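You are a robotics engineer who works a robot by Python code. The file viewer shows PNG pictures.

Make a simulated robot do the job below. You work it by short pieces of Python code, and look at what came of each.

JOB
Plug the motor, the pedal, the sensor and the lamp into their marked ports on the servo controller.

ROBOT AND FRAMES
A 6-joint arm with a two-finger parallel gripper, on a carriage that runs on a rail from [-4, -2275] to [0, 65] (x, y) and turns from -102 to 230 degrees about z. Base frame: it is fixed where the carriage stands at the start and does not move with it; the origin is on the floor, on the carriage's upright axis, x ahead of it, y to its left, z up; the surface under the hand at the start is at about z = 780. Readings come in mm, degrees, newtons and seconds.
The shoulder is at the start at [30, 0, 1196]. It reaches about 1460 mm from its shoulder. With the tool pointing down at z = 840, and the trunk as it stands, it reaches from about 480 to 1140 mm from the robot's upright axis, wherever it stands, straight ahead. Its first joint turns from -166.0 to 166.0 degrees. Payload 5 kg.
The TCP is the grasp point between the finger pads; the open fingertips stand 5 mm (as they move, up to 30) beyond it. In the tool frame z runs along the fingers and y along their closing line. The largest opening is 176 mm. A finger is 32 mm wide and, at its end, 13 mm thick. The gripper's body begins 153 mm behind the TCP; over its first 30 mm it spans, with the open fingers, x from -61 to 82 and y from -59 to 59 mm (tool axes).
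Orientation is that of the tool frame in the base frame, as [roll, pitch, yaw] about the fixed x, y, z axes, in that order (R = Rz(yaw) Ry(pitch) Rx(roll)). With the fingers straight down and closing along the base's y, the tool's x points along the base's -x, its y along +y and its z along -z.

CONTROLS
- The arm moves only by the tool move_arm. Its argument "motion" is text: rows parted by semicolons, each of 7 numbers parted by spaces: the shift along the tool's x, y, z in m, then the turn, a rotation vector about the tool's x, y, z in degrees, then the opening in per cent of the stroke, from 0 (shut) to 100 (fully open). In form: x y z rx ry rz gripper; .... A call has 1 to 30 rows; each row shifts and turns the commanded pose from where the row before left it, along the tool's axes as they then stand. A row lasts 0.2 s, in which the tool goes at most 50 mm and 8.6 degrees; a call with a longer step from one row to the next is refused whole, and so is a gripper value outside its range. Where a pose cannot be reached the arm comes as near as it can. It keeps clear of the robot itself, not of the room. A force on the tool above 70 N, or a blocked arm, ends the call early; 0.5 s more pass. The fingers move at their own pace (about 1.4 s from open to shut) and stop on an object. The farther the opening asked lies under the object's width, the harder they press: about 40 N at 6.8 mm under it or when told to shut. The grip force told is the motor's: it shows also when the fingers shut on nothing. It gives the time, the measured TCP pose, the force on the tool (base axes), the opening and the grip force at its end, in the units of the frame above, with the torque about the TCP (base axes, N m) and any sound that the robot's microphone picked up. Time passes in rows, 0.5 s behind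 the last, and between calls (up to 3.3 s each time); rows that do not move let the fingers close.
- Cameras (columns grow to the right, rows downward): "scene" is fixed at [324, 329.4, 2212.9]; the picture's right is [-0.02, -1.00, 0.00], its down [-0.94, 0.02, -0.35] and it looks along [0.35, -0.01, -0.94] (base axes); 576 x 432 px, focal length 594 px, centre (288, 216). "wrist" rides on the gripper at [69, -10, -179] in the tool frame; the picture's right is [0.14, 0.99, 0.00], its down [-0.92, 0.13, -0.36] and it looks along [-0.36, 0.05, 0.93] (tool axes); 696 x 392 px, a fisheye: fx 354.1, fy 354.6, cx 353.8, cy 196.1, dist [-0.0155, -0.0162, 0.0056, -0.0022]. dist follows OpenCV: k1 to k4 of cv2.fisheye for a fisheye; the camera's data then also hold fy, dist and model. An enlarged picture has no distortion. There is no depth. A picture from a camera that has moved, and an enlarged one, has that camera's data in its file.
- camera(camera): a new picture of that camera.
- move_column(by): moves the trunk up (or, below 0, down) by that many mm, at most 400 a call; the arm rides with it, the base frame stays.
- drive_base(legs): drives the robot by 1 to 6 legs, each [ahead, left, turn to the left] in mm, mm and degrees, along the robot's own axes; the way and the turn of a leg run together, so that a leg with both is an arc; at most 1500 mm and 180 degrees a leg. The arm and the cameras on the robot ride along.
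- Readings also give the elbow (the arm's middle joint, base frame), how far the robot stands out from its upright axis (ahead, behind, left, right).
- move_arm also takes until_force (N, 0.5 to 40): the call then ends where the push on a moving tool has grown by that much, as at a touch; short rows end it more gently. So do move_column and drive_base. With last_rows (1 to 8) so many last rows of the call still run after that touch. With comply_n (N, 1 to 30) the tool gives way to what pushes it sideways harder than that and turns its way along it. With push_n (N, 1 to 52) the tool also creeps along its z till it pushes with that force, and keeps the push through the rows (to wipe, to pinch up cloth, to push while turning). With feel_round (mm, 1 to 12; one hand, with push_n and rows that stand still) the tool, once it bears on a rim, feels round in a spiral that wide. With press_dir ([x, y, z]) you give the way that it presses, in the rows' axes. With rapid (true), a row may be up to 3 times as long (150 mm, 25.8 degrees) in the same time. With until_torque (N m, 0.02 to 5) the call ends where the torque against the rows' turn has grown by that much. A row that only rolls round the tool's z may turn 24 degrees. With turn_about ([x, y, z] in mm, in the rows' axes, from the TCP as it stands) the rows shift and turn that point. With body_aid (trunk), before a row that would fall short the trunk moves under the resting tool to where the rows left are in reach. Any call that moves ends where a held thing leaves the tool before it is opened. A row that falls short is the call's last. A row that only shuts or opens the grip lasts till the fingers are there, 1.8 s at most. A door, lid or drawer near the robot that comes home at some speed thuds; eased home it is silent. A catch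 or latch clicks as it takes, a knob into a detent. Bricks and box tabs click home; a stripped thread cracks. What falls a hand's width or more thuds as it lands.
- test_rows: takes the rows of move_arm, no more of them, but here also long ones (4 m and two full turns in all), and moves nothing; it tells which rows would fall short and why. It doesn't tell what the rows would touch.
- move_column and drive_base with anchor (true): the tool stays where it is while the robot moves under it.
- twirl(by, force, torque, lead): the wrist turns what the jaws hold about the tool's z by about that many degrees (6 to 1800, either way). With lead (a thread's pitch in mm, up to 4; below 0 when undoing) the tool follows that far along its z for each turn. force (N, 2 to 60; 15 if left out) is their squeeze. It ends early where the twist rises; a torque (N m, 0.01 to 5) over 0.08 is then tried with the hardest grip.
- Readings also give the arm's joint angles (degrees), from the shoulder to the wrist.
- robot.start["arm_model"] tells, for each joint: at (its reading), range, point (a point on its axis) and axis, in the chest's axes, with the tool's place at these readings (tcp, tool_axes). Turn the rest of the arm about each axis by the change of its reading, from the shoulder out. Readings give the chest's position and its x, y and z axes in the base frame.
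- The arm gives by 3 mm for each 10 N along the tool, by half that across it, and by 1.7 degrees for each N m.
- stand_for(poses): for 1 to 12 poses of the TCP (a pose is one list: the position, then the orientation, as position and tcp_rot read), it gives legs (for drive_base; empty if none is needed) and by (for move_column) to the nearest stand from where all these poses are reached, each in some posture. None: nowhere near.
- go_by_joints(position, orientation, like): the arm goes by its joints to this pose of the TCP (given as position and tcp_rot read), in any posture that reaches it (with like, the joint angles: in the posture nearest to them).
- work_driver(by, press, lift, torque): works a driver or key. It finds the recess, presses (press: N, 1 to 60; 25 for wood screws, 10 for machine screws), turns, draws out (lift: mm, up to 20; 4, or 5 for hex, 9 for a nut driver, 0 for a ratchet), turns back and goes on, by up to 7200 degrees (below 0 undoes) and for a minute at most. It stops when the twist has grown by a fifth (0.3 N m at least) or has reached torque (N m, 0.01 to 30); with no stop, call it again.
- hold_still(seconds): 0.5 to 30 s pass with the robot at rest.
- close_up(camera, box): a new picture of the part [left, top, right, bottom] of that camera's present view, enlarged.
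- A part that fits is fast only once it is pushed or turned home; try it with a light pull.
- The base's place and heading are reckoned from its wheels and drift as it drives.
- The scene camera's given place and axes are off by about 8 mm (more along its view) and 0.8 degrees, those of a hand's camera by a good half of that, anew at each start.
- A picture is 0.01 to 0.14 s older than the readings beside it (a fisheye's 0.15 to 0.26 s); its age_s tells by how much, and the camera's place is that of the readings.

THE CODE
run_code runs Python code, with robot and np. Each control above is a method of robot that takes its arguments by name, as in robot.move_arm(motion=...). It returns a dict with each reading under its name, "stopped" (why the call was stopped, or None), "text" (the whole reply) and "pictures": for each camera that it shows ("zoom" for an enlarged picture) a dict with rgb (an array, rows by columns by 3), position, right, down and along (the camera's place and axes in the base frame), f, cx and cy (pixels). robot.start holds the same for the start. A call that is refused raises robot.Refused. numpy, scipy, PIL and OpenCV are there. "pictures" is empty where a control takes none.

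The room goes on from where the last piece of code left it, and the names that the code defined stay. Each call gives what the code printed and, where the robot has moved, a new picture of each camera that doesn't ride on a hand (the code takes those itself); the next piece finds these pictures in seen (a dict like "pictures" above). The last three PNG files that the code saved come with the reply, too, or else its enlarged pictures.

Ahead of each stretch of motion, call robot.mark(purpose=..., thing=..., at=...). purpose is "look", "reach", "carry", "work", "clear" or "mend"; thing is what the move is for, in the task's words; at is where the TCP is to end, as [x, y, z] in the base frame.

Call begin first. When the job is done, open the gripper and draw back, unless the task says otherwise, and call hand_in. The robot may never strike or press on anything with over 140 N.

Request:
begin()

```text
The code runs in /workdir/runs/start0.
time: 0.0
position: [634.7, -101.3, 1111.1]
tcp_rot: [-180.0, 0.1, 180.0]
contact_force: [0.8, 0.5, -0.5]
wrist_torque: [0.02, -0.03, 0.02]
grip_width: 176.0
finger_force: 0.0
joint angles: [9.4, 21.9, 0.0, 119.4, 0.0, 38.8, -9.4]
elbow: [311.2, -44.5, 1784.0]
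trunk travel left (down, up): [-163.0, 187.0]
robot x, y, heading: [0.5, -1.7, 0.1]
stands out: [699.0, 247.0, 382.0, 2505.0]
chest position: [-1.7, -0.7, 1195.9]
chest axes: [[1.0, 0.0, 0.0], [0.0, 1.0, 0.0], [0.0, 0.0, 1.0]]
at 0 s; pictures: scene
```

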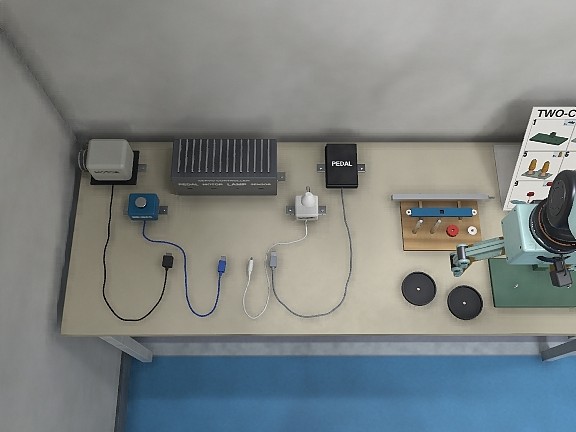

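```python
import json
s=robot.start
for k,v in s.items():
    if k!='pictures': print(k, v)
for k,p in s['pictures'].items():
    print(k,{a:b for a,b in p.items() if a!='rgb'})
from PIL import Image
def save(p,n): Image.fromarray(np.asarray(p['rgb']).astype(np.uint8)).save(n)
for i,b in enumerate([[165,130,285,220],[150,230,290,335],[70,120,370,345]]):
    r=robot.close_up(camera='scene',box=b)
    p=r['pictures']['zoom']; print(p['rgb'].shape,{a:b for a,b in p.items() if a!='rgb'})
    save(p,f'z{i}.png')
```

```text
stopped None
text time: 0.0
position: [634.7, -101.3, 1111.1]
tcp_rot: [-180.0, 0.1, 180.0]
contact_force: [0.8, 0.5, -0.5]
wrist_torque: [0.02, -0.03, 0.02]
grip_width: 176.0
finger_force: 0.0
joint angles: [9.4, 21.9, 0.0, 119.4, 0.0, 38.8, -9.4]
elbow: [311.2, -44.5, 1784.0]
trunk travel left (down, up): [-163.0, 187.0]
robot x, y, heading: [0.5, -1.7, 0.1]
stands out: [699.0, 247.0, 382.0, 2505.0]
chest position: [-1.7, -0.7, 1195.9]
chest axes: [[1.0, 0.0, 0.0], [0.0, 1.0, 0.0], [0.0, 0.0, 1.0]]
time 0.0
position [634.7, -101.3, 1111.1]
tcp_rot [-180.0, 0.1, 180.0]
contact_force [0.8, 0.5, -0.5]
wrist_torque [0.02, -0.03, 0.02]
grip_width 176.0
finger_force 0.0
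joint angles [9.4, 21.9, 0.0, 119.4, 0.0, 38.8, -9.4]
elbow [311.2, -44.5, 1784.0]
trunk travel left (down, up) [-163.0, 187.0]
robot x, y, heading [0.5, -1.7, 0.1]
stands out [699.0, 247.0, 382.0, 2505.0]
chest position [-1.7, -0.7, 1195.9]
chest axes [[1.0, 0.0, 0.0], [0.0, 1.0, 0.0], [0.0, 0.0, 1.0]]
arm_model {'at': [9.4, 21.85, 0.0, 119.38, 0.0, 38.77, -9.4], 'range': [[-164.0, 164.0], [-84.0, 118.0], [0.0, 0.0], [2.0, 147.0], [-164.0, 164.0], [-115.0, 115.0], [-172.0, 172.0]], 'point': [[30.0, 0.0, -178.0], [30.0, 0.0, 0.0], [101.6, -11.9, 180.9], [309.8, -46.3, 586.2], [437.4, -67.5, 497.0], [635.0, -100.2, 247.6], [635.0, -100.2, 177.6]], 'axis': [[0.0, 0.0, -1.0], [0.1634, 0.9866, 0.0], [0.0, 0.0, 0.0], [0.1634, 0.9866, 0.0], [0.6177, -0.1023, -0.7797], [0.1633, 0.9866, 0.0], [0.0, 0.0, -1.0]], 'slides': [False, False, False, False, False, False, False], 'tcp': [635.0, -100.2, -85.4], 'tool_axes': [[-1.0, -0.0001, 0.0], [-0.0001, 1.0, 0.0], [0.0, 0.0, -1.0]]}
scene {'position': array([ 324. ,  329.4, 2212.9]), 'right': array([-0.0247, -0.9997,  0.    ]), 'down': array([-0.9366,  0.0231, -0.3496]), 'along': array([ 0.3494, -0.0086, -0.9369]), 'f': 593.5, 'cx': 288.0, 'cy': 216.0, 'age_s': 0.102}
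wrist {'position': array([ 566. , -109.8, 1289.3]), 'right': array([-0.14  ,  0.9902, -0.    ]), 'down': array([0.9231, 0.1305, 0.3619]), 'along': array([ 0.3583,  0.0506, -0.9322]), 'f': 354.1, 'cx': 353.8, 'cy': 196.1, 'fy': 354.6, 'dist': array([-0.0155, -0.0162,  0.0056, -0.0022]), 'model': 'fisheye', 'age_s': 0.206}
(432, 576, 3) {'position': array([ 324. ,  329.4, 2212.9]), 'right': array([-0.0247, -0.9997,  0.    ]), 'down': array([-0.9366,  0.0231, -0.3496]), 'along': array([ 0.3494, -0.0086, -0.9369]), 'f': 2848.6, 'cx': 590.4, 'cy': 412.8, 'age_s': 0.102}
(432, 576, 3) {'position': array([ 324. ,  329.4, 2212.9]), 'right': array([-0.0247, -0.9997,  0.    ]), 'down': array([-0.9366,  0.0231, -0.3496]), 'along': array([ 0.3494, -0.0086, -0.9369]), 'f': 2441.6, 'cx': 567.8, 'cy': -57.6, 'age_s': 0.102}
(432, 576, 3) {'position': array([ 324. ,  329.4, 2212.9]), 'right': array([-0.0247, -0.9997,  0.    ]), 'down': array([-0.9366,  0.0231, -0.3496]), 'along': array([ 0.3494, -0.0086, -0.9369]), 'f': 1139.4, 'cx': 418.6, 'cy': 184.3, 'age_s': 0.102}
at 0 s; pictures: z0.png, z1.png, z2.png
```

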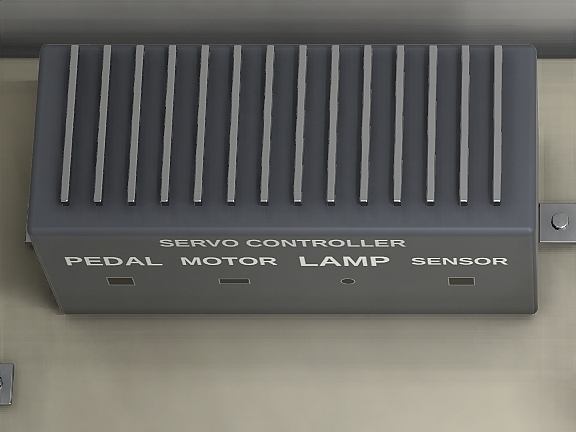

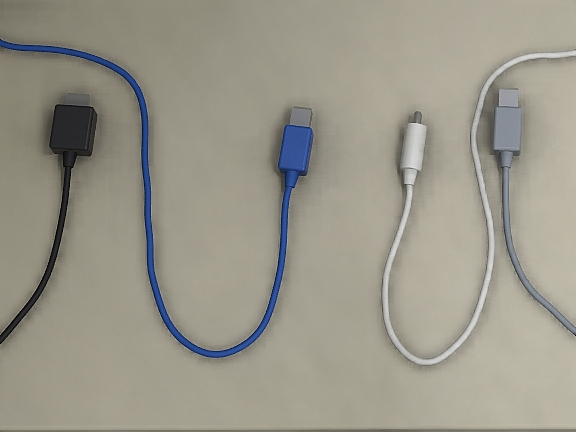

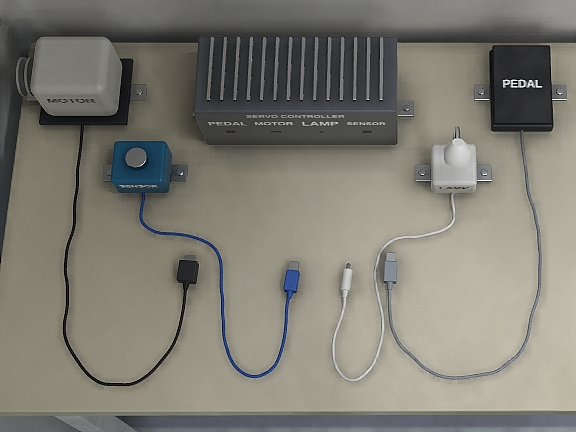

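```python
import cv2
def ray(p,u,v):
    if p.get('model')=='fisheye':
        K=np.array([[p['f'],0,p['cx']],[0,p['fy'],p['cy']],[0,0,1.]])
        x,y=cv2.fisheye.undistortPoints(np.array([[[u,v]]],float),K,np.array(p['dist'],float))[0,0]
    else:
        x=(u-p['cx'])/p['f']; y=(v-p['cy'])/p.get('fy',p['f'])
    d=np.array(p['along'])+x*np.array(p['right'])+y*np.array(p['down'])
    return np.array(p['position'],float),d/np.linalg.norm(d)
def hit(p,u,v,z,ax=2):
    o,d=ray(p,u,v); return o+d*(z-o[ax])/d[ax]
def proj(p,P):
    q=np.array(P,float)-np.array(p['position']); c=np.array([q@p['right'],q@p['down'],q@p['along']])
    if p.get('model')=='fisheye':
        K=np.array([[p['f'],0,p['cx']],[0,p['fy'],p['cy']],[0,0,1.]])
        return cv2.fisheye.distortPoints(np.array([[c[:2]/c[2]]]),K,np.array(p['dist'],float))[0,0]
    return np.array([p['cx']+p['f']*c[0]/c[2],p['cy']+p.get('fy',p['f'])*c[1]/c[2]])
def zoom(cam,u,v,w,h=None):
    if h is None: h=w*(0.75 if cam=='scene' else 392/696)
    return robot.close_up(camera=cam,box=[u-w/2,v-h/2,u+w/2,v+h/2])['pictures']['zoom']
Z={}
for n,(u,v) in dict(motor=(168,262),sensor=(222,265),lamp=(251,266),pedal=(274,260)).items():
    Z[n]=zoom('scene',u,v,48)
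Image.fromarray(np.vstack([np.hstack([Z['motor']['rgb'],Z['sensor']['rgb']]),np.hstack([Z['lamp']['rgb'],Z['pedal']['rgb']])])).save('a.png')
Z['c1']=zoom('scene',201,184,64);Z['c2']=zoom('scene',252,184,64)
Image.fromarray(np.hstack([Z['c1']['rgb'],Z['c2']['rgb']])).save('b.png')
w=robot.camera(camera='wrist')['pictures']['wrist'];save(w,'c.png')
```

```text
at 0 s; pictures: a.png, b.png, c.png
```

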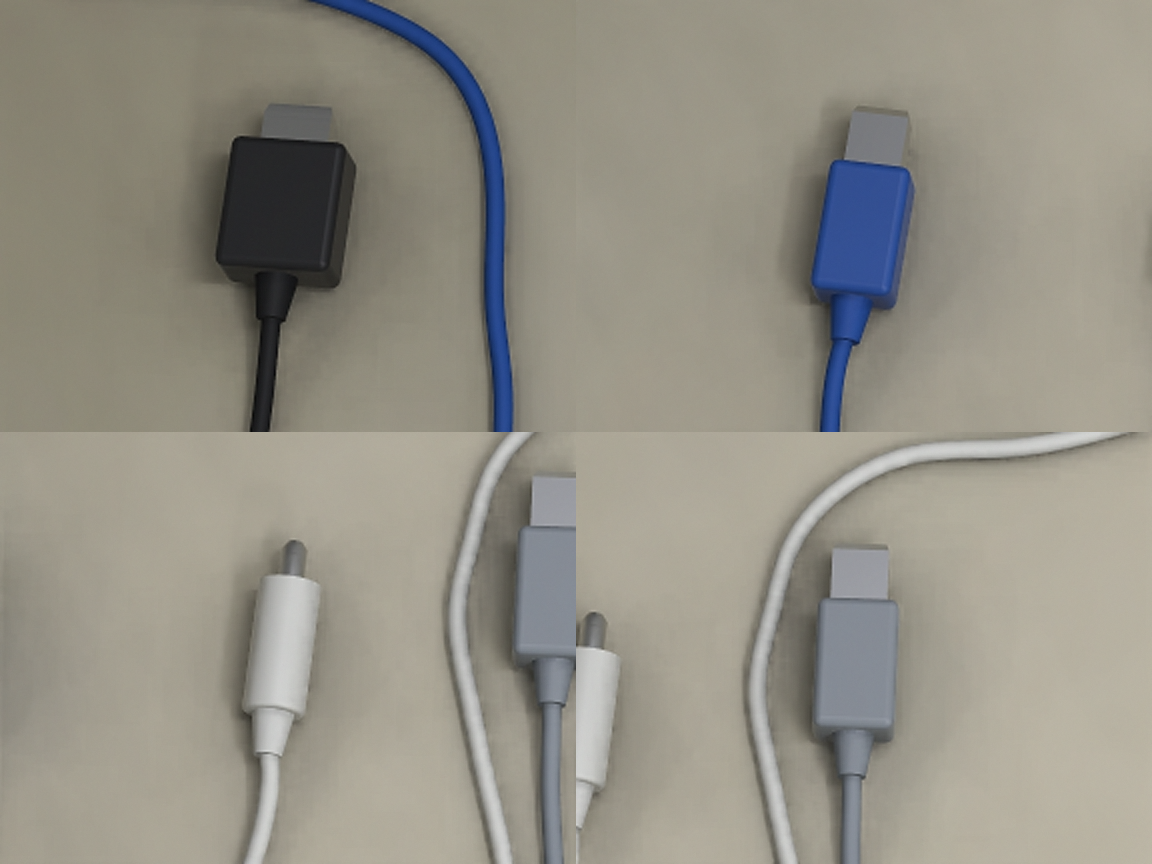

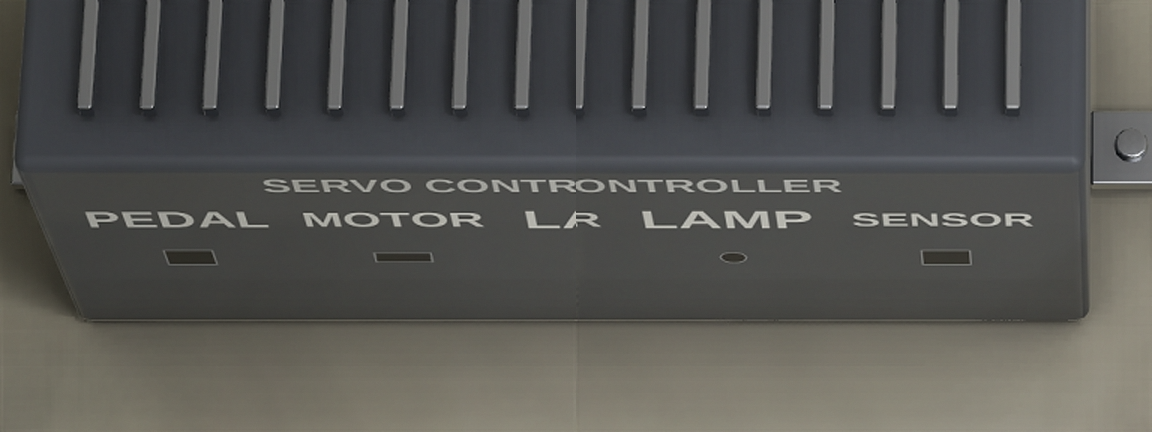

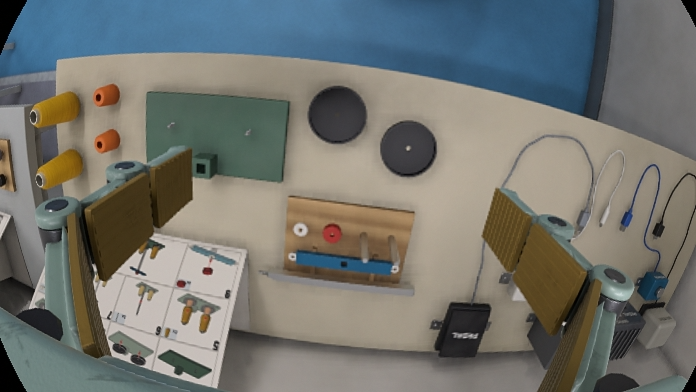

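```python
np.set_printoptions(precision=1,suppress=True,linewidth=150)
sc=s['pictures']['scene']
def H(n,pts,z,off=(0,0)):
    for u,v in pts: print(n,(u,v),hit(Z[n],u-off[0],v-off[1],z))
H('motor',[(233,136),(346,143),(329,271),(216,263)],794)
H('motor',[(266,104),(333,108),(337,288)],785)
H('sensor',[(832,160),(910,167),(889,294),(811,286)],794,(576,0))
H('sensor',[(853,108),(908,112)],790,(576,0))
H('lamp',[(296,541),(292,578),(273,712),(268,755),(263,577),(320,583)],787,(0,432))
H('pedal',[(819,599),(897,600),(894,728),(814,726),(833,546),(889,547)],792,(576,432))
H('c1',[(83,321),(575,321)],780);H('c2',[(577,321),(1086,319)],780,(576,0))
a=hit(Z['c1'],83,321,780);b=hit(Z['c2'],1086-576,319,780)
def hitplane(p,u,v,P,n):
    o,d=ray(p,u,v); return o+d*((P-o)@n)/(d@n)
n=np.cross(b-a,[0,0,1]);n/=np.linalg.norm(n);print(n*100)
for nm,zz,u,v in [('pedal','c1',191,257.5),('motor','c1',404,257.5),('lamp','c2',733.5-576,257.5),('sensor','c2',946-576,257.5),('top','c1',300,165),('ptl','c1',164,250),('pbr','c1',218,265),('mtl','c1',374,253),('mbr','c1',434,262)]:
    print(nm,hitplane(Z[zz],u,v,a,n))
for nm,u,v,z in [('tableFL',61,335,780),('tableBL',76,142,780),('sensorbox',158,220,780),('lampbox',296,220,780),('wall floor',125,380,0)]:
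    print(nm,hit(sc,u,v,z))
# triangulate with wrist
def tri(L):
    A=np.zeros((3,3));B=np.zeros(3)
    for p,u,v in L:
        o,d=ray(p,u,v);M=np.eye(3)-np.outer(d,d);A+=M;B+=M@o
    X=np.linalg.solve(A,B)
    return X,[proj(p,X)-[u,v] for p,u,v in L]
print(tri([(sc,418.5,289.5),(w,408,148)]))
print(hit(sc,418.5,289.5,785),hit(w,408,148,785))
```

```text
motor (233, 136) [756.3 629.1 794. ]
motor (346, 143) [754.2 605.6 794. ]
motor (329, 271) [726.8 607.9 794. ]
motor (216, 263) [729.1 631.3 794. ]
motor (266, 104) [765.9 624.5 785. ]
motor (333, 108) [764.6 610.4 785. ]
motor (337, 288) [725.7 607.9 785. ]
sensor (832, 160) [739.9 489.7 794. ]
sensor (910, 167) [738.  473.5 794. ]
sensor (889, 294) [711.  477.5 794. ]
sensor (811, 286) [713.1 493.6 794. ]
sensor (853, 108) [752.2 486.  790. ]
sensor (908, 112) [751.1 474.5 790. ]
lamp (296, 541) [748.4 409.8 787. ]
lamp (292, 578) [740.4 410.7 787. ]
lamp (273, 712) [711.8 414.7 787. ]
lamp (268, 755) [702.7 415.7 787. ]
lamp (263, 577) [740.8 416.7 787. ]
lamp (320, 583) [739.2 404.9 787. ]
pedal (819, 599) [748.8 363.2 792. ]
pedal (897, 600) [748.2 347.  792. ]
pedal (894, 728) [720.7 348.1 792. ]
pedal (814, 726) [721.6 364.6 792. ]
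pedal (833, 546) [760.2 360.1 792. ]
pedal (889, 547) [759.7 348.5 792. ]
c1 (83, 321) [922.1 601.3 780. ]
c1 (575, 321) [918.6 458.7 780. ]
c2 (577, 321) [919.4 492.  780. ]
c2 (1086, 319) [916.4 344.4 780. ]
[-100.     2.2    0. ]
pedal [921.2 562.8 826.7]
motor [919.9 502.8 826.3]
lamp [918.6 443.  826. ]
sensor [917.2 383.1 825.6]
top [920.4 523.5 890.2]
ptl [921.4 569.6 832.1]
pbr [921.1 556.  821.2]
mtl [920.1 510.9 829.6]
mbr [919.7 494.8 823. ]
tableFL [567.4 867.8 780. ]
tableBL [1085.9  883.8  780. ]
sensorbox [855.7 650.6 780. ]
lampbox [846.9 296.  780. ]
wall floor [532.5 912.5   0. ]
(array([673.1,  -7.7, 748. ]), [array([-0.3, -3.2]), array([ 0.5, -5.2])])
[656.1   0.8 785. ] [673.6 -14.  785. ]
at 0 s; pictures: none, as the robot has not moved
```

```python
g=zoom('scene',515,255,140);save(g,'a.png')
F0L=zoom('wrist',140,205,220,200);F0R=zoom('wrist',555,250,220,200)
print(F0L['rgb'].shape,{a:b for a,b in F0L.items() if a!='rgb'})
save(F0L,'b.png');save(F0R,'c.png')
```

```text
Traceback (most recent call last):
  File "code4", line 1, in <module>
    g=zoom('scene',515,255,140);save(g,'a.png')
  File "code2", line 20, in zoom
    return robot.close_up(camera=cam,box=[u-w/2,v-h/2,u+w/2,v+h/2])['pictures']['zoom']
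           ~~~~~~~~~~~~~~^^^^^^^^^^^^^^^^^^^^^^^^^^^^^^^^^^^^^^^^^^
Refused: 585.0 is not a number from 0 to 576
at 0 s; pictures: none, as the robot has not moved
```

```python
g=zoom('scene',505,255,140);save(g,'a.png')
F0L=zoom('wrist',140,205,220,200);F0R=zoom('wrist',555,250,220,200)
print(F0L['rgb'].shape,{a:b for a,b in F0L.items() if a!='rgb'})
save(F0L,'b.png');save(F0R,'c.png')
```

```text
(696, 696, 3) {'position': array([ 566. , -109.8, 1289.3]), 'right': array([-0.1,  1. , -0. ]), 'down': array([0.9, 0.1, 0.4]), 'along': array([ 0.4,  0.1, -0.9]), 'f': 606.2, 'cx': 879.2, 'cy': 321.2, 'age_s': 0.206}
at 0 s; pictures: a.png, b.png, c.png
```

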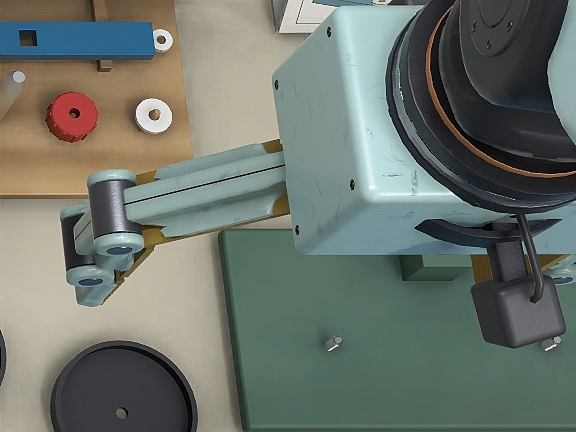

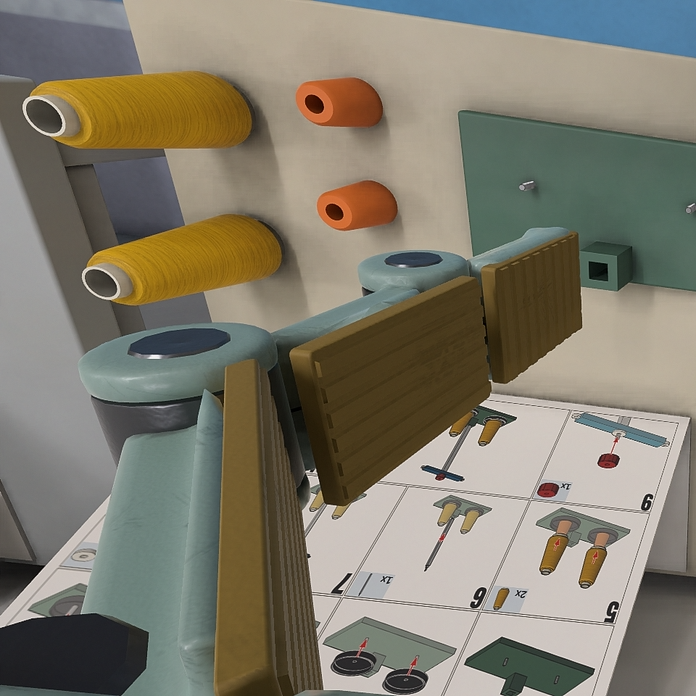

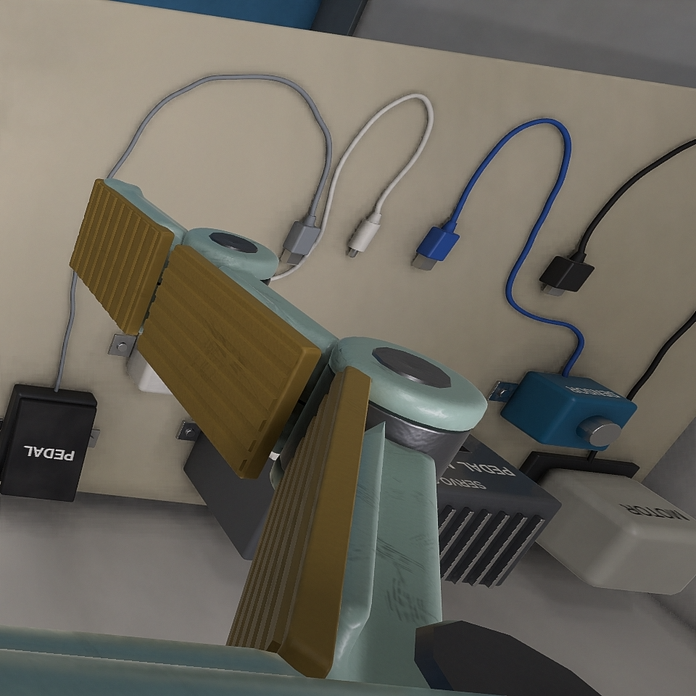

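```python
from scipy.spatial.transform import Rotation as Rot
np.set_printoptions(precision=2,suppress=True,linewidth=150)
last=dict(robot.start)
def Rof(r): return Rot.from_euler('xyz',r['tcp_rot'],degrees=True).as_matrix()
def Rdown(yaw,pitch=0,roll=0):
    return Rot.from_euler('ZYX',[yaw,pitch,roll],degrees=True).as_matrix()@np.diag([-1.,1,-1])
def show(r):
    print({k:r.get(k) for k in ['time','position','tcp_rot','contact_force','wrist_torque','grip_width','finger_force','stopped']})
    for l in r['text'].split('\n'):
        if not l.startswith(('time','position','tcp_rot','contact_force','wrist_torque','grip_width','finger_force','joint','elbow','trunk','robot x','stands','chest')): print('  >',l)
grip=100.
def prof(n):
    t=np.arange(1,n+1)-0.5
    k=min(3,n/2)
    v=np.minimum(1,np.minimum(t/k,(n-t)/k))
    return np.cumsum(v)/v.sum()
def rows_path(pts,R1=None,g=None,step=45,n=None,P0=None,R0=None,gfrac=1.0):
    # Bezier path through control points pts (last = goal)
    P0=np.array(last['position'],float) if P0 is None else np.array(P0,float)
    R0=Rof(last) if R0 is None else R0
    if R1 is None: R1=R0
    if g is None: g=grip
    C=np.array([P0]+[np.array(p,float) for p in pts])
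    ts=np.linspace(0,1,400)
    B=np.repeat(C[None],400,0)
    while B.shape[1]>1: B=B[:,:-1]*(1-ts)[:,None,None]+B[:,1:]*ts[:,None,None]
    B=B[:,0]; L=np.r_[0,np.cumsum(np.linalg.norm(np.diff(B,axis=0),axis=1))]
    rv=Rot.from_matrix(R0.T@R1).as_rotvec(); ang=np.degrees(np.linalg.norm(rv))
    if n is None:
        n=1
        while True:
            m=np.diff(np.r_[0,prof(n)]).max()
            if m*L[-1]<=step and m*ang<=6: break
            n+=1
    out=[];Pp,Rp=P0,R0
    for f in prof(n):
        P=np.array([np.interp(f*L[-1],L,B[:,i]) for i in range(3)]) if L[-1]>1e-6 else P0
        R=R0@Rot.from_rotvec(rv*f).as_matrix()
        d=Rp.T@(P-Pp)/1000; w=np.degrees(Rot.from_matrix(Rp.T@R).as_rotvec())
        out.append(list(d)+list(w)+[g]); Pp,Rp=P,R
    return out
def txt(rows): return '; '.join(' '.join(f'{x:.6f}' for x in r) for r in rows)
def run(rows,**kw):
    global last,grip
    r=robot.move_arm(motion=txt(rows),**kw); last=r; grip=rows[-1][6]; show(r); return r
def pc(mm): return mm/176*100
V={}
def snap(name,pts={},w=116):
    p=robot.camera(camera='wrist')['pictures']['wrist']
    V[name]={'full':p,'r':{k:v for k,v in last.items() if k!='pictures'}}
    for k,P in pts.items(): more(name,k,P,w)
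    return p
def more(name,k,P,w=116):
    p=V[name]['full'];u,v=proj(p,P);h=w*392/696
    u=np.clip(u,w/2,696-w/2);v=np.clip(v,h/2,392-h/2)
    V[name][k]=zoom('wrist',float(u),float(v),w-0.01); return V[name][k]
robot.mark(purpose='reach',thing='motor plug',at=[730,619,812])
r=run(rows_path([[705,440,975]],Rdown(-3),g=pc(46),step=48))
print(r['pictures'].keys())
p=snap('v1');save(p,'a.png')
```

```text
{'time': 3.5, 'position': [704.4, 441.4, 975.5], 'tcp_rot': [-179.6, -0.1, 177.0], 'contact_force': [0.2, -0.3, -0.4], 'wrist_torque': [-0.02, 0.04, 0.02], 'grip_width': 45.0, 'finger_force': 0.2, 'stopped': None}
dict_keys([])
at 3 s; pictures: scene, a.png
```

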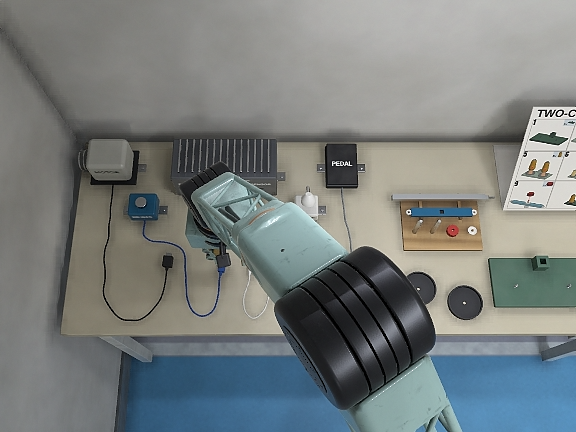

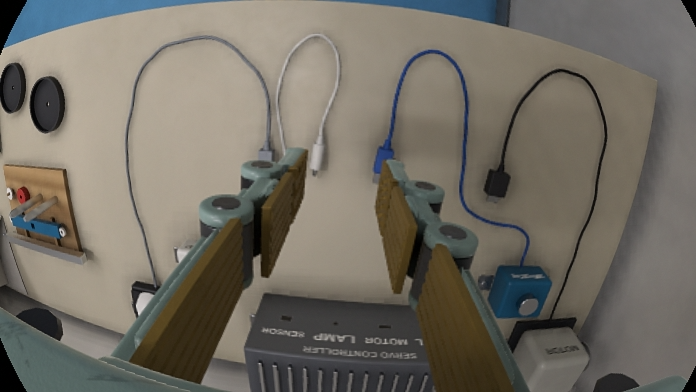

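```python
def mz(name,k,u,v,w=116):
    V[name][k]=zoom('wrist',u,v,w);return V[name][k]
def sheet(ps,fn,cols=1):
    ims=[np.asarray(p['rgb']) if isinstance(p,dict) else p for p in ps]
    while len(ims)%cols: ims.append(np.zeros_like(ims[0]))
    Image.fromarray(np.vstack([np.hstack(ims[i:i+cols]) for i in range(0,len(ims),cols)]).astype(np.uint8)).save(fn)
a=mz('v1','ports',338,320,130);b=mz('v1','motor',497,186);c=mz('v1','tips',345,178,130)
for q in (a,b,c): print(q['rgb'].shape,{k:v for k,v in q.items() if k!='rgb'})
sheet([a,b,c],'a.png')
```

```text
(696, 696, 3) {'position': array([ 637.3,  435.9, 1153. ]), 'right': array([-0.09,  1.  , -0.  ]), 'down': array([0.93, 0.08, 0.36]), 'along': array([ 0.36,  0.03, -0.93]), 'f': 1729.0, 'cx': 434.8, 'cy': -300.6, 'age_s': 0.217}
(696, 696, 3) {'position': array([ 637.3,  435.9, 1153. ]), 'right': array([-0.09,  1.  , -0.  ]), 'down': array([0.93, 0.08, 0.36]), 'along': array([ 0.36,  0.03, -0.93]), 'f': 1730.9, 'cx': -425.5, 'cy': 404.3, 'age_s': 0.217}
(696, 696, 3) {'position': array([ 637.3,  435.9, 1153. ]), 'right': array([-0.09,  1.  , -0.  ]), 'down': array([0.93, 0.08, 0.36]), 'along': array([ 0.36,  0.03, -0.93]), 'f': 1856.8, 'cx': 396.4, 'cy': 445.3, 'age_s': 0.217}
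at 3 s; pictures: none, as the robot has not moved
```

View /workdir/runs/start0/a.png

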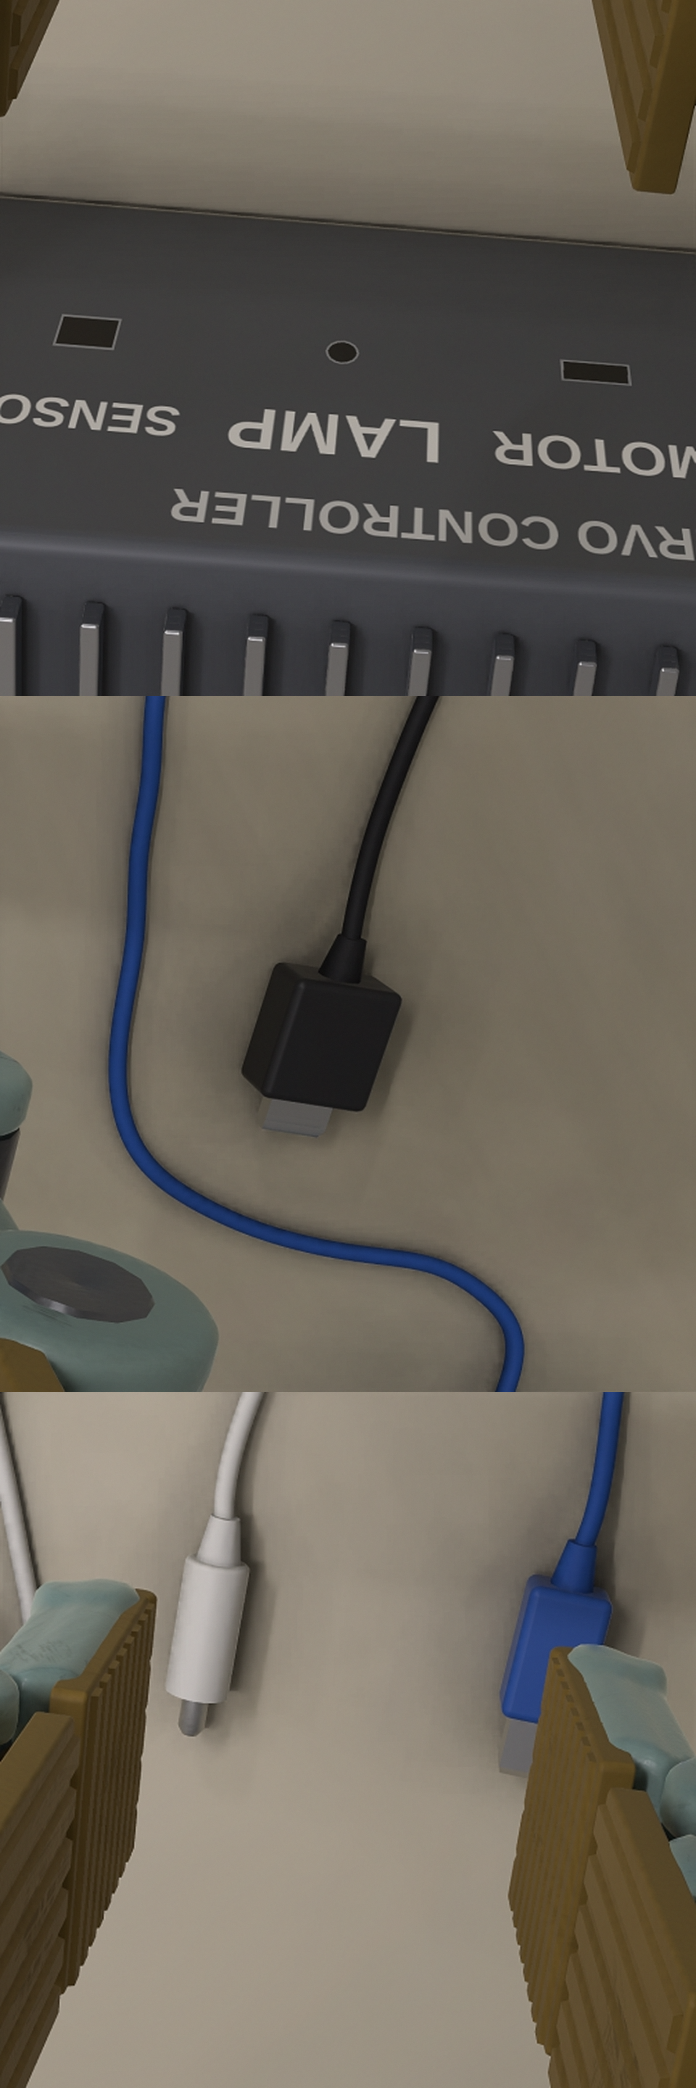

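```python
def toolray(name,k,u,v):
    r=V[name]['r'];R=Rof(r);o,d=ray(V[name][k],u,v)
    return R.T@(o-np.array(r['position'])),R.T@d
def pair(name,k,a,b,wd):
    o,d1=toolray(name,k,*a);_,d2=toolray(name,k,*b)
    t,res,_,_=np.linalg.lstsq(np.c_[-d1,d2],np.array([0,wd,0]),rcond=None)
    return o+d1*t[0],o+d2*t[1]
print(toolray('v1','tips',0,0)[0])
print(pair('v1','tips',(155,203),(551,261),45))
print(pair('v1','tips',(135,453),(510,503),45))
print(pair('v1','tips',(84,293),(602,368),45))
for uv in [(297,285),(402,298),(365,415),(263,401)]: print(hit(V['v1']['motor'],*uv,794))
for uv in [(277,267),(242,378)]: print(hit(V['v1']['motor'],*uv,781))
for uv in [(0,196),(695,252)]: print(hit(V['v1']['ports'],*uv,780))
print(tri([(V['v1']['motor'],365,415),(F0R,577,293)]))
print(tri([(V['v1']['motor'],365,415),(Z['motor'],233,136)]))
print(tri([(V['v1']['tips'],191,343),(F0R,352,256)]))
print(tri([(V['v1']['tips'],191,343),(Z['lamp'],296,541-432)]))
```

```text
[  67.03  -10.24 -177.32]
(array([ 13.93, -29.4 ,  26.14]), array([13.39, 15.59, 26.  ]))
(array([-16.82, -29.12,  27.31]), array([-17.1 ,  15.88,  27.19]))
(array([ 18.57, -29.9 , -24.79]), array([ 17.99,  15.09, -24.98]))
[734.27 599.91 794.  ]
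[735.21 623.25 794.  ]
[762.67 622.05 794.  ]
[761.34 598.71 794.  ]
[734.04 600.42 781.  ]
[760.71 598.54 781.  ]
[928.5  346.09 780.  ]
[930.31 528.66 780.  ]
(array([760.67, 621.37, 794.94]), [array([ 1.2 , -6.83]), array([-0.25,  1.63])])
(array([766.66, 633.47, 771.98]), [array([  4.11, -14.32]), array([  1.93, -16.04])])
(array([757.35, 402.54, 785.72]), [array([ 1.13, -9.66]), array([-0.37,  2.13])])
(array([734.31, 407.33, 848.61]), [array([ -3.57, -23.91]), array([ -5.26, -19.57])])
at 3 s; pictures: none, as the robot has not moved
```

```python
np.set_printoptions(precision=4,suppress=True,linewidth=150)
def camR(p):
    M=np.c_[p['right'],p['down'],p['along']];U,_,Vt=np.linalg.svd(M);return U@Vt
for p,r in [(s['pictures']['wrist'],s),(w,s),(V['v1']['full'],V['v1']['r']),(V['v1']['tips'],V['v1']['r'])]:
    print(p['position'],p['right'],p['down'],p['along'])
    R=Rof(r);print('  in tool',R.T@(p['position']-np.array(r['position'])),Rot.from_matrix(R.T@camR(p)).as_euler('xyz',degrees=True))
print(Rot.from_matrix(camR(V['v1']['full'])@camR(w).T).as_euler('xyz',degrees=True))
print(last['text'])
def fk(q):
    m=s['arm_model'];T=np.eye(4)
    for a0,a,pt,ax in zip(m['at'],q,m['point'],m['axis']):
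        if np.linalg.norm(ax)==0: continue
        R=Rot.from_rotvec(np.array(ax)/np.linalg.norm(ax)*np.radians(a-a0)).as_matrix()
        A=np.eye(4);A[:3,:3]=R;A[:3,3]=np.array(pt)-R@pt;T=T@A
    return T[:3,:3]@m['tcp']+T[:3,3],T[:3,:3]@np.array(m['tool_axes']).T
P,R=fk(last['joint angles']);print(P,Rot.from_matrix(R).as_euler('xyz',degrees=True))
```

```text
[ 566.  -109.8 1289.3] [-0.14    0.9902 -0.    ] [0.9231 0.1305 0.3619] [ 0.3583  0.0506 -0.9322]
  in tool [  68.3889   -8.5    -178.3196] [-21.1163   0.0126  81.9535]
[ 566.  -109.8 1289.3] [-0.14    0.9902 -0.    ] [0.9231 0.1305 0.3619] [ 0.3583  0.0506 -0.9322]
  in tool [  68.3889   -8.5    -178.3196] [-21.1163   0.0126  81.9535]
[ 637.3  435.9 1153. ] [-0.0852  0.9964 -0.0031] [0.9296 0.0807 0.3597] [ 0.3587  0.0278 -0.933 ]
  in tool [  67.0299  -10.2423 -177.3161] [-21.2379   0.2048  82.1102]
[ 637.3  435.9 1153. ] [-0.0852  0.9964 -0.0031] [0.9296 0.0807 0.3597] [ 0.3587  0.0278 -0.933 ]
  in tool [  67.0299  -10.2423 -177.3161] [-21.2379   0.2048  82.1102]
[-0.193   0.1054 -3.1568]
time: 3.5
position: [704.4, 441.4, 975.5]
tcp_rot: [-179.6, -0.1, 177.0]
contact_force: [0.2, -0.3, -0.4]
wrist_torque: [-0.02, 0.04, 0.02]
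grip_width: 45.0
finger_force: 0.2
joint angles: [-33.3, 42.8, 0.0, 97.7, -0.3, 39.7, 36.5]
elbow: [428.2, 259.7, 1643.1]
joints allow a turn about the tool's z of: [130.0, -200.0]
trunk travel left (down, up): [-163.0, 187.0]
robot x, y, heading: [0.5, -1.7, 0.1]
stands out: [778.0, 247.0, 512.0, 2505.0]
chest position: [-1.6, -0.7, 1195.9]
chest axes: [[1.0, -0.0001, -0.0001], [0.0001, 1.0, 0.0], [0.0001, 0.0, 1.0]]
[ 705.3206  442.2032 -221.3248] [-179.7274   -0.0476  177.0368]
at 3 s; pictures: none, as the robot has not moved
```

```python
np.set_printoptions(precision=2,suppress=True,linewidth=150)
save(mz('v1','fl',265,212,150),'a.png');save(mz('v1','fr',415,225,150),'b.png')
a=mz('v1','pedalplug',280,150);b=mz('v1','sensbox',515,290);c=mz('v1','pl',290,320);d=mz('v1','pr',380,330)
sheet([b,c],'c.png',2)
```

```text
at 3 s; pictures: a.png, b.png, c.png
```

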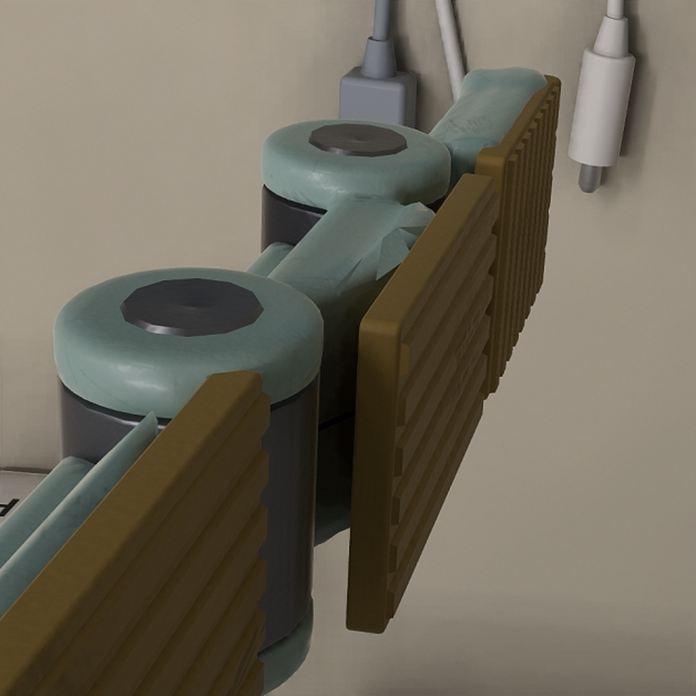

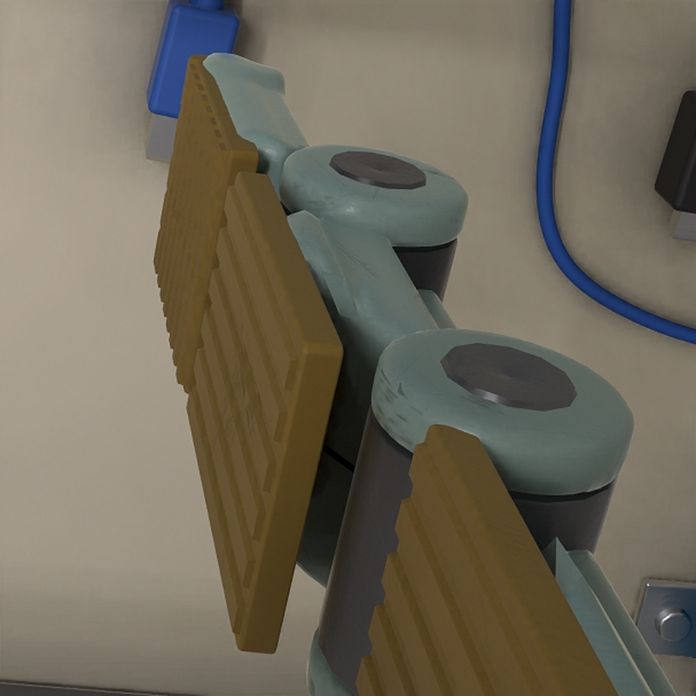

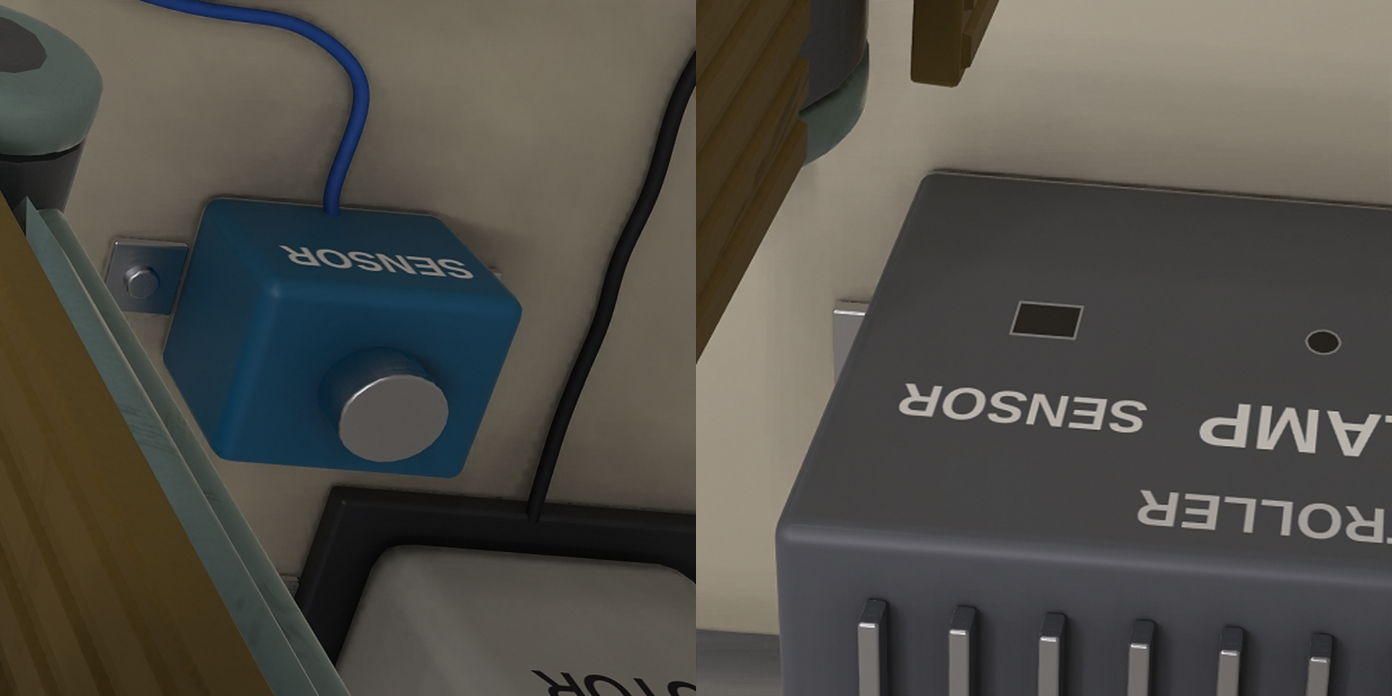

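```python
def nf(name,k,a,b,xc=-1.6):
    o,d1=toolray(name,k,*a);_,d2=toolray(name,k,*b)
    d1=d1/d1[2];d2=d2/d2[2]
    t=2*(xc-o[0])/(d1[0]+d2[0]);return o+d1*t,o+d2*t
print(nf('v1','fl',(559,79),(543,278)))
print(nf('v1','fl',(503,152),(494,392)))
print(nf('v1','fl',(362,323),(348,628)))
print(nf('v1','fr',(190,58),(155,262)))
print(nf('v1','fr',(229,151),(180,388)))
print(nf('v1','fr',(343,348),(275,652)))
for k,uv in [('fl',(357,138)),('fr',(378,167)),('fl',(193,305)),('fr',(509,374))]:
    o,d=toolray('v1',k,*uv)
    print([o+d*(x-o[0])/d[0] for x in (15,17,19)])
```

```text
(array([ 13.55, -29.74,  28.03]), array([-16.75, -29.37,  28.03]))
(array([ 13.95, -31.8 , -10.17]), array([-17.15, -30.52, -10.17]))
(array([ 13.73, -35.76, -61.7 ]), array([-16.93, -35.73, -61.7 ]))
(array([13.67, 15.66, 26.22]), array([-16.87,  15.74,  26.22]))
(array([ 13.64,  16.96, -12.31]), array([-16.84,  16.43, -12.31]))
(array([ 13.83,  21.29, -61.77]), array([-17.03,  21.4 , -61.77]))
[array([ 15.  , -47.52, -15.38]), array([ 17.  , -46.08, -21.61]), array([ 19.  , -44.65, -27.83])]
[array([ 15.  ,  33.31, -15.26]), array([ 17.  ,  31.63, -21.49]), array([ 19.  ,  29.96, -27.72])]
[array([ 15.  , -48.71, -65.04]), array([ 17.  , -47.23, -69.36]), array([ 19.  , -45.76, -73.67])]
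[array([ 15.  ,  34.21, -65.34]), array([ 17.  ,  32.5 , -69.64]), array([ 19.  ,  30.79, -73.94])]
at 3 s; pictures: none, as the robot has not moved
```

```python
cmdP=np.array([705.2,441.3,974.7]);cmdR=Rdown(-3)
def go(pts,R1=None,g=None,step=45,n=None,extra=0,**kw):
    global cmdP,cmdR
    rows=rows_path(pts,R1,g,step,n,P0=cmdP,R0=cmdR)
    rows+= [[0]*6+[rows[-1][6]]]*extra
    r=run(rows,**kw)
    if r['stopped']: cmdP=np.array(r['position'],float)
    else: cmdP=np.array(pts[-1],float)
    if R1 is not None: cmdR=R1
    print('cmd',cmdP,'meas-cmd',np.array(r['position'])-cmdP,np.degrees(Rot.from_matrix(Rof(r)@cmdR.T).as_rotvec()))
    return r
def snap(name,pts={},w=116):
    p=robot.camera(camera='wrist')['pictures']['wrist']
    V[name]={'full':p,'r':{k:v for k,v in last.items() if k!='pictures'},'cmd':(cmdP.copy(),cmdR.copy())}
    for k,P in pts.items(): more(name,k,P,w)
    return p
V['v1']['cmd']=(cmdP.copy(),cmdR.copy())
robot.mark(purpose='reach',thing='motor plug',at=[739,618,810])
go([[735,600,925],[739.4,618,850]],Rdown(-2.7))
p=snap('v2',dict(motor=[748,611,790],ports=[929,500,826],ports2=[929,420,826],sensor=[735,475,790],lamp=[740,380,790],sensbox=[865,675,800]))
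save(p,'a.png');sheet([V['v2'][k] for k in ['motor','ports']],'b.png',2);sheet([V['v2'][k] for k in ['sensor','lamp']],'c.png',2)
```

```text
{'time': 5.7, 'position': [739.0, 616.6, 849.0], 'tcp_rot': [-179.9, -0.1, 177.1], 'contact_force': [0.1, -0.4, 0.2], 'wrist_torque': [0.02, -0.03, -0.04], 'grip_width': 45.0, 'finger_force': 0.0, 'stopped': None}
cmd [739.4 618.  850. ] meas-cmd [-0.4 -1.4 -1. ] [-0.09  0.1  -0.2 ]
at 6 s; pictures: scene, a.png, b.png, c.png
```

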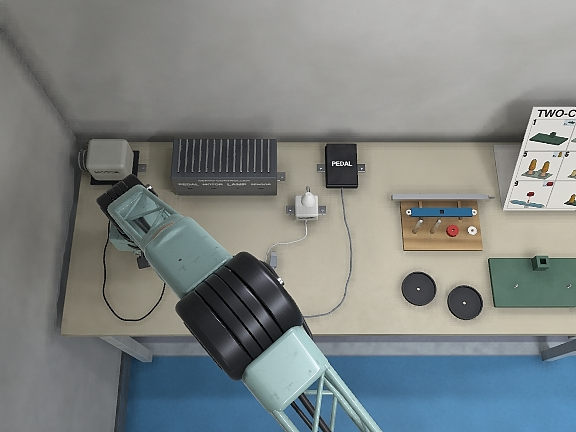

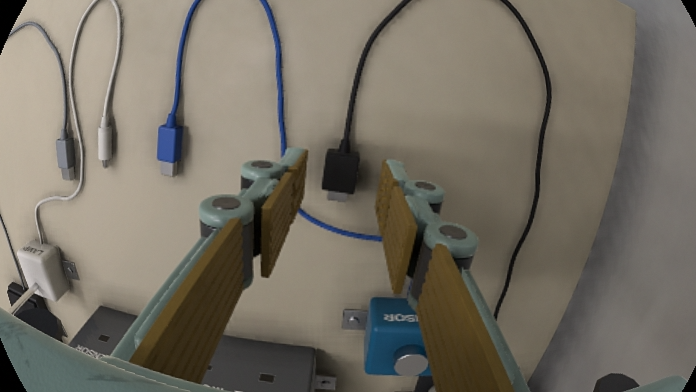

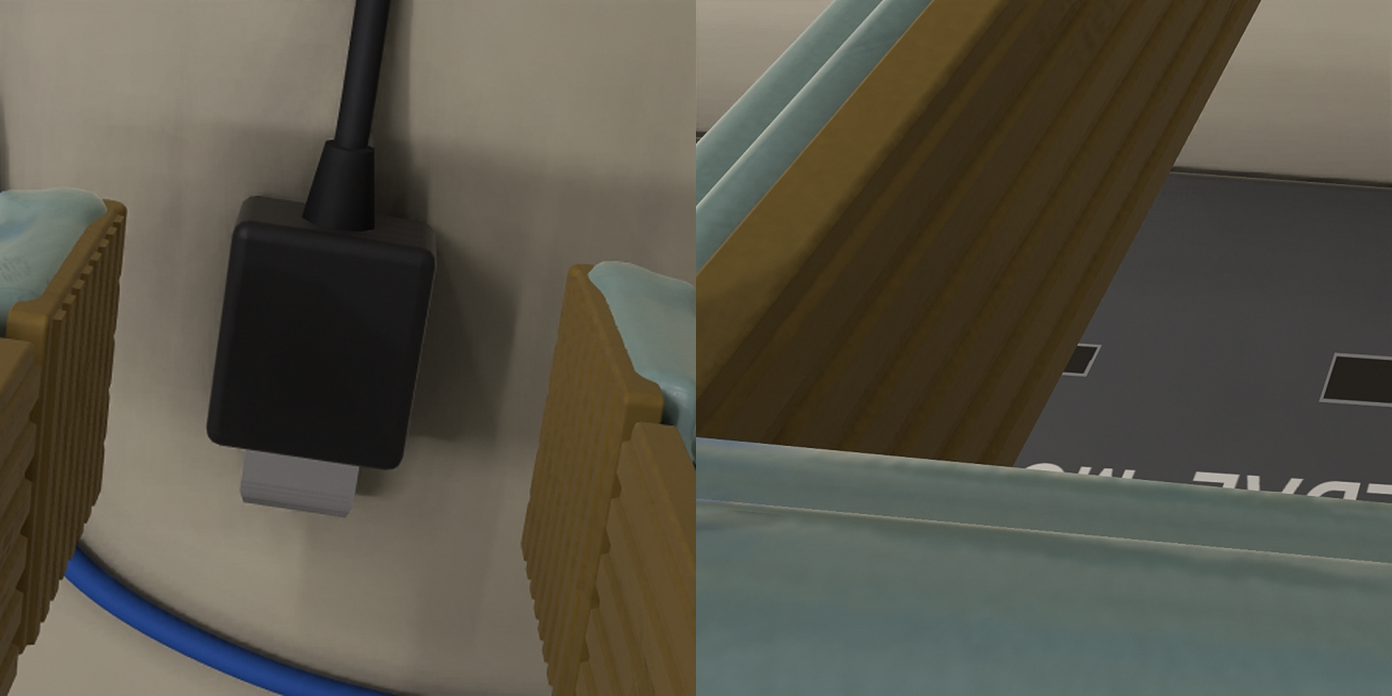

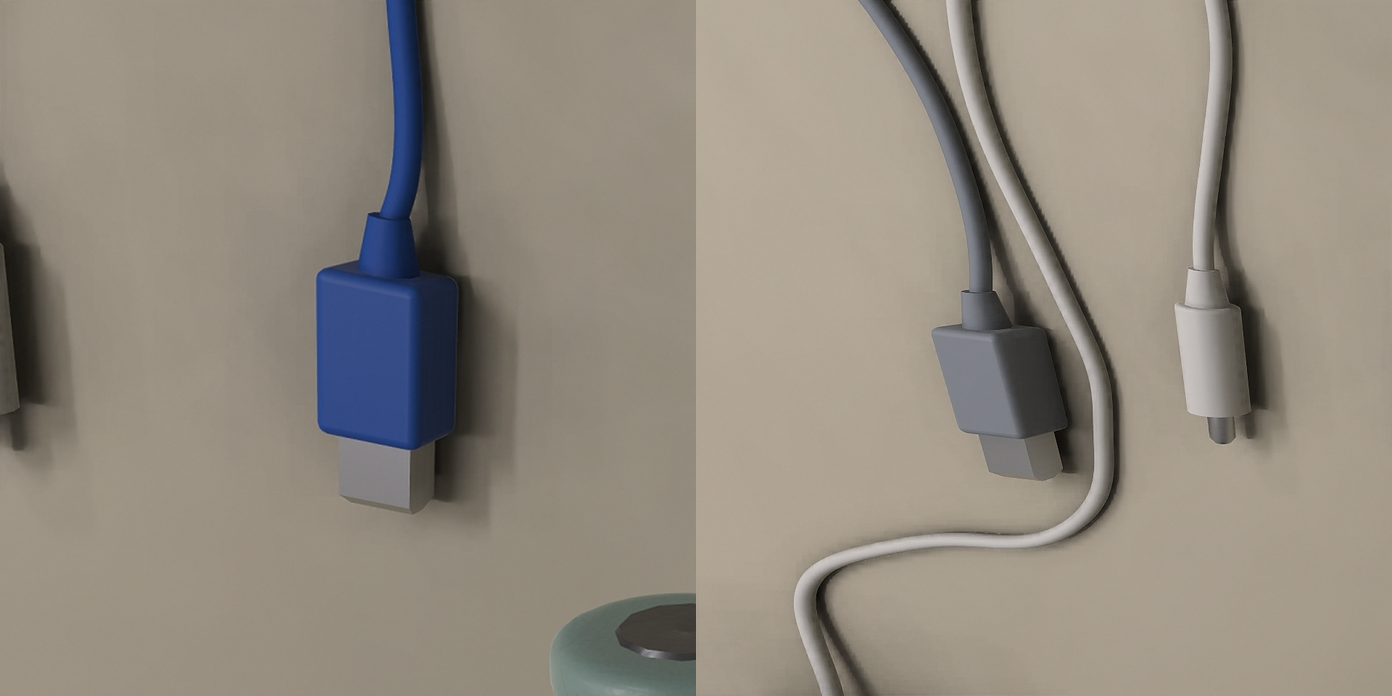

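```python
v1,v2=V['v1'],V['v2']
print(v2['full']['position'],cmdR.T@(v2['full']['position']-cmdP),Rot.from_matrix(cmdR.T@camR(v2['full'])).as_euler('xyz',degrees=True))
for nm,L in dict(n1=[(v1['motor'],264,435),(v2['motor'],243,501)],n2=[(v1['motor'],321,441),(v2['motor'],346,517)],
  sr=[(v1['motor'],353,240),(v2['motor'],351,144)],top=[(v1['motor'],365,414),(v2['motor'],399,467)],top2=[(v1['motor'],401,299),(v2['motor'],432,252)],
  bot=[(v1['motor'],277,268),(v2['motor'],246,197)],
  lampn=[(v1['tips'],191,343),(v2['lamp'],526,443)],lampsr=[(v1['tips'],227,125),(v2['lamp'],508,270)],senssr=[(v1['tips'],583,150),(v2['sensor'],389,216)]).items():
    print(nm,tri(L))
mz('v2','pedalport',285,358)
sheet([v2['ports2'],v2['pedalport']],'a.png',2);sheet([v1['sensbox'],v2['sensbox']],'b.png',2)
def crop(p,u,v,h=80,k=4,gamma=0.7):
    im=np.asarray(p['rgb']);M=np.array([[k,0,-k*(u-h)],[0,k,-k*(v-h)]],float)
    o=cv2.warpAffine(im,M,(2*h*k,2*h*k),flags=cv2.INTER_CUBIC)
    o=(255*(o/255.)**gamma).astype(np.uint8).copy()
    for x in range(int(np.ceil((u-h)/20))*20,int(u+h),20):
        X=int((x-u+h)*k);cv2.line(o,(X,0),(X,8),(255,255,0),1);cv2.putText(o,str(x),(X-12,20),0,0.38,(255,255,0),1)
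    for y in range(int(np.ceil((v-h)/20))*20,int(v+h),20):
        Y=int((y-v+h)*k);cv2.line(o,(0,Y),(8,Y),(255,255,0),1);cv2.putText(o,str(y),(10,Y+4),0,0.38,(255,255,0),1)
    return o
sheet([crop(v1['motor'],310,380),crop(v2['motor'],300,470)],'c.png',2)
```

```text
[ 671.6  610.8 1029.6] [  67.39  -10.39 -179.6 ] [-21.13  -0.17  82.39]
n1 (array([767.5 , 599.73, 795.69]), [array([ 0.19, -4.93]), array([-0.29,  9.62])])
n2 (array([767.8 , 612.29, 796.61]), [array([ 0.14, -3.58]), array([-0.18,  7.15])])
sr (array([722.63, 609.24, 794.41]), [array([ 0.73, -2.59]), array([-0.84,  5.47])])
top (array([758.98, 617.95, 801.4 ]), [array([ 0.26, -3.59]), array([-0.31,  7.25])])
top2 (array([732.81, 619.37, 800.97]), [array([ 0.67, -3.09]), array([-0.78,  6.42])])
bot (array([731.61, 597.33, 787.95]), [array([ 0.76, -3.52]), array([-0.88,  7.12])])
lampn (array([757.24, 402.85, 790.62]), [array([ 0.16, -2.77]), array([-0.1 ,  2.34])])
lampsr (array([712.12, 407.81, 789.9 ]), [array([ 0.25, -1.99]), array([-0.08,  1.79])])
senssr (array([710.75, 477.97, 791.1 ]), [array([ 0.44, -2.18]), array([-0.27,  3.08])])
at 6 s; pictures: a.png, b.png, c.png
```

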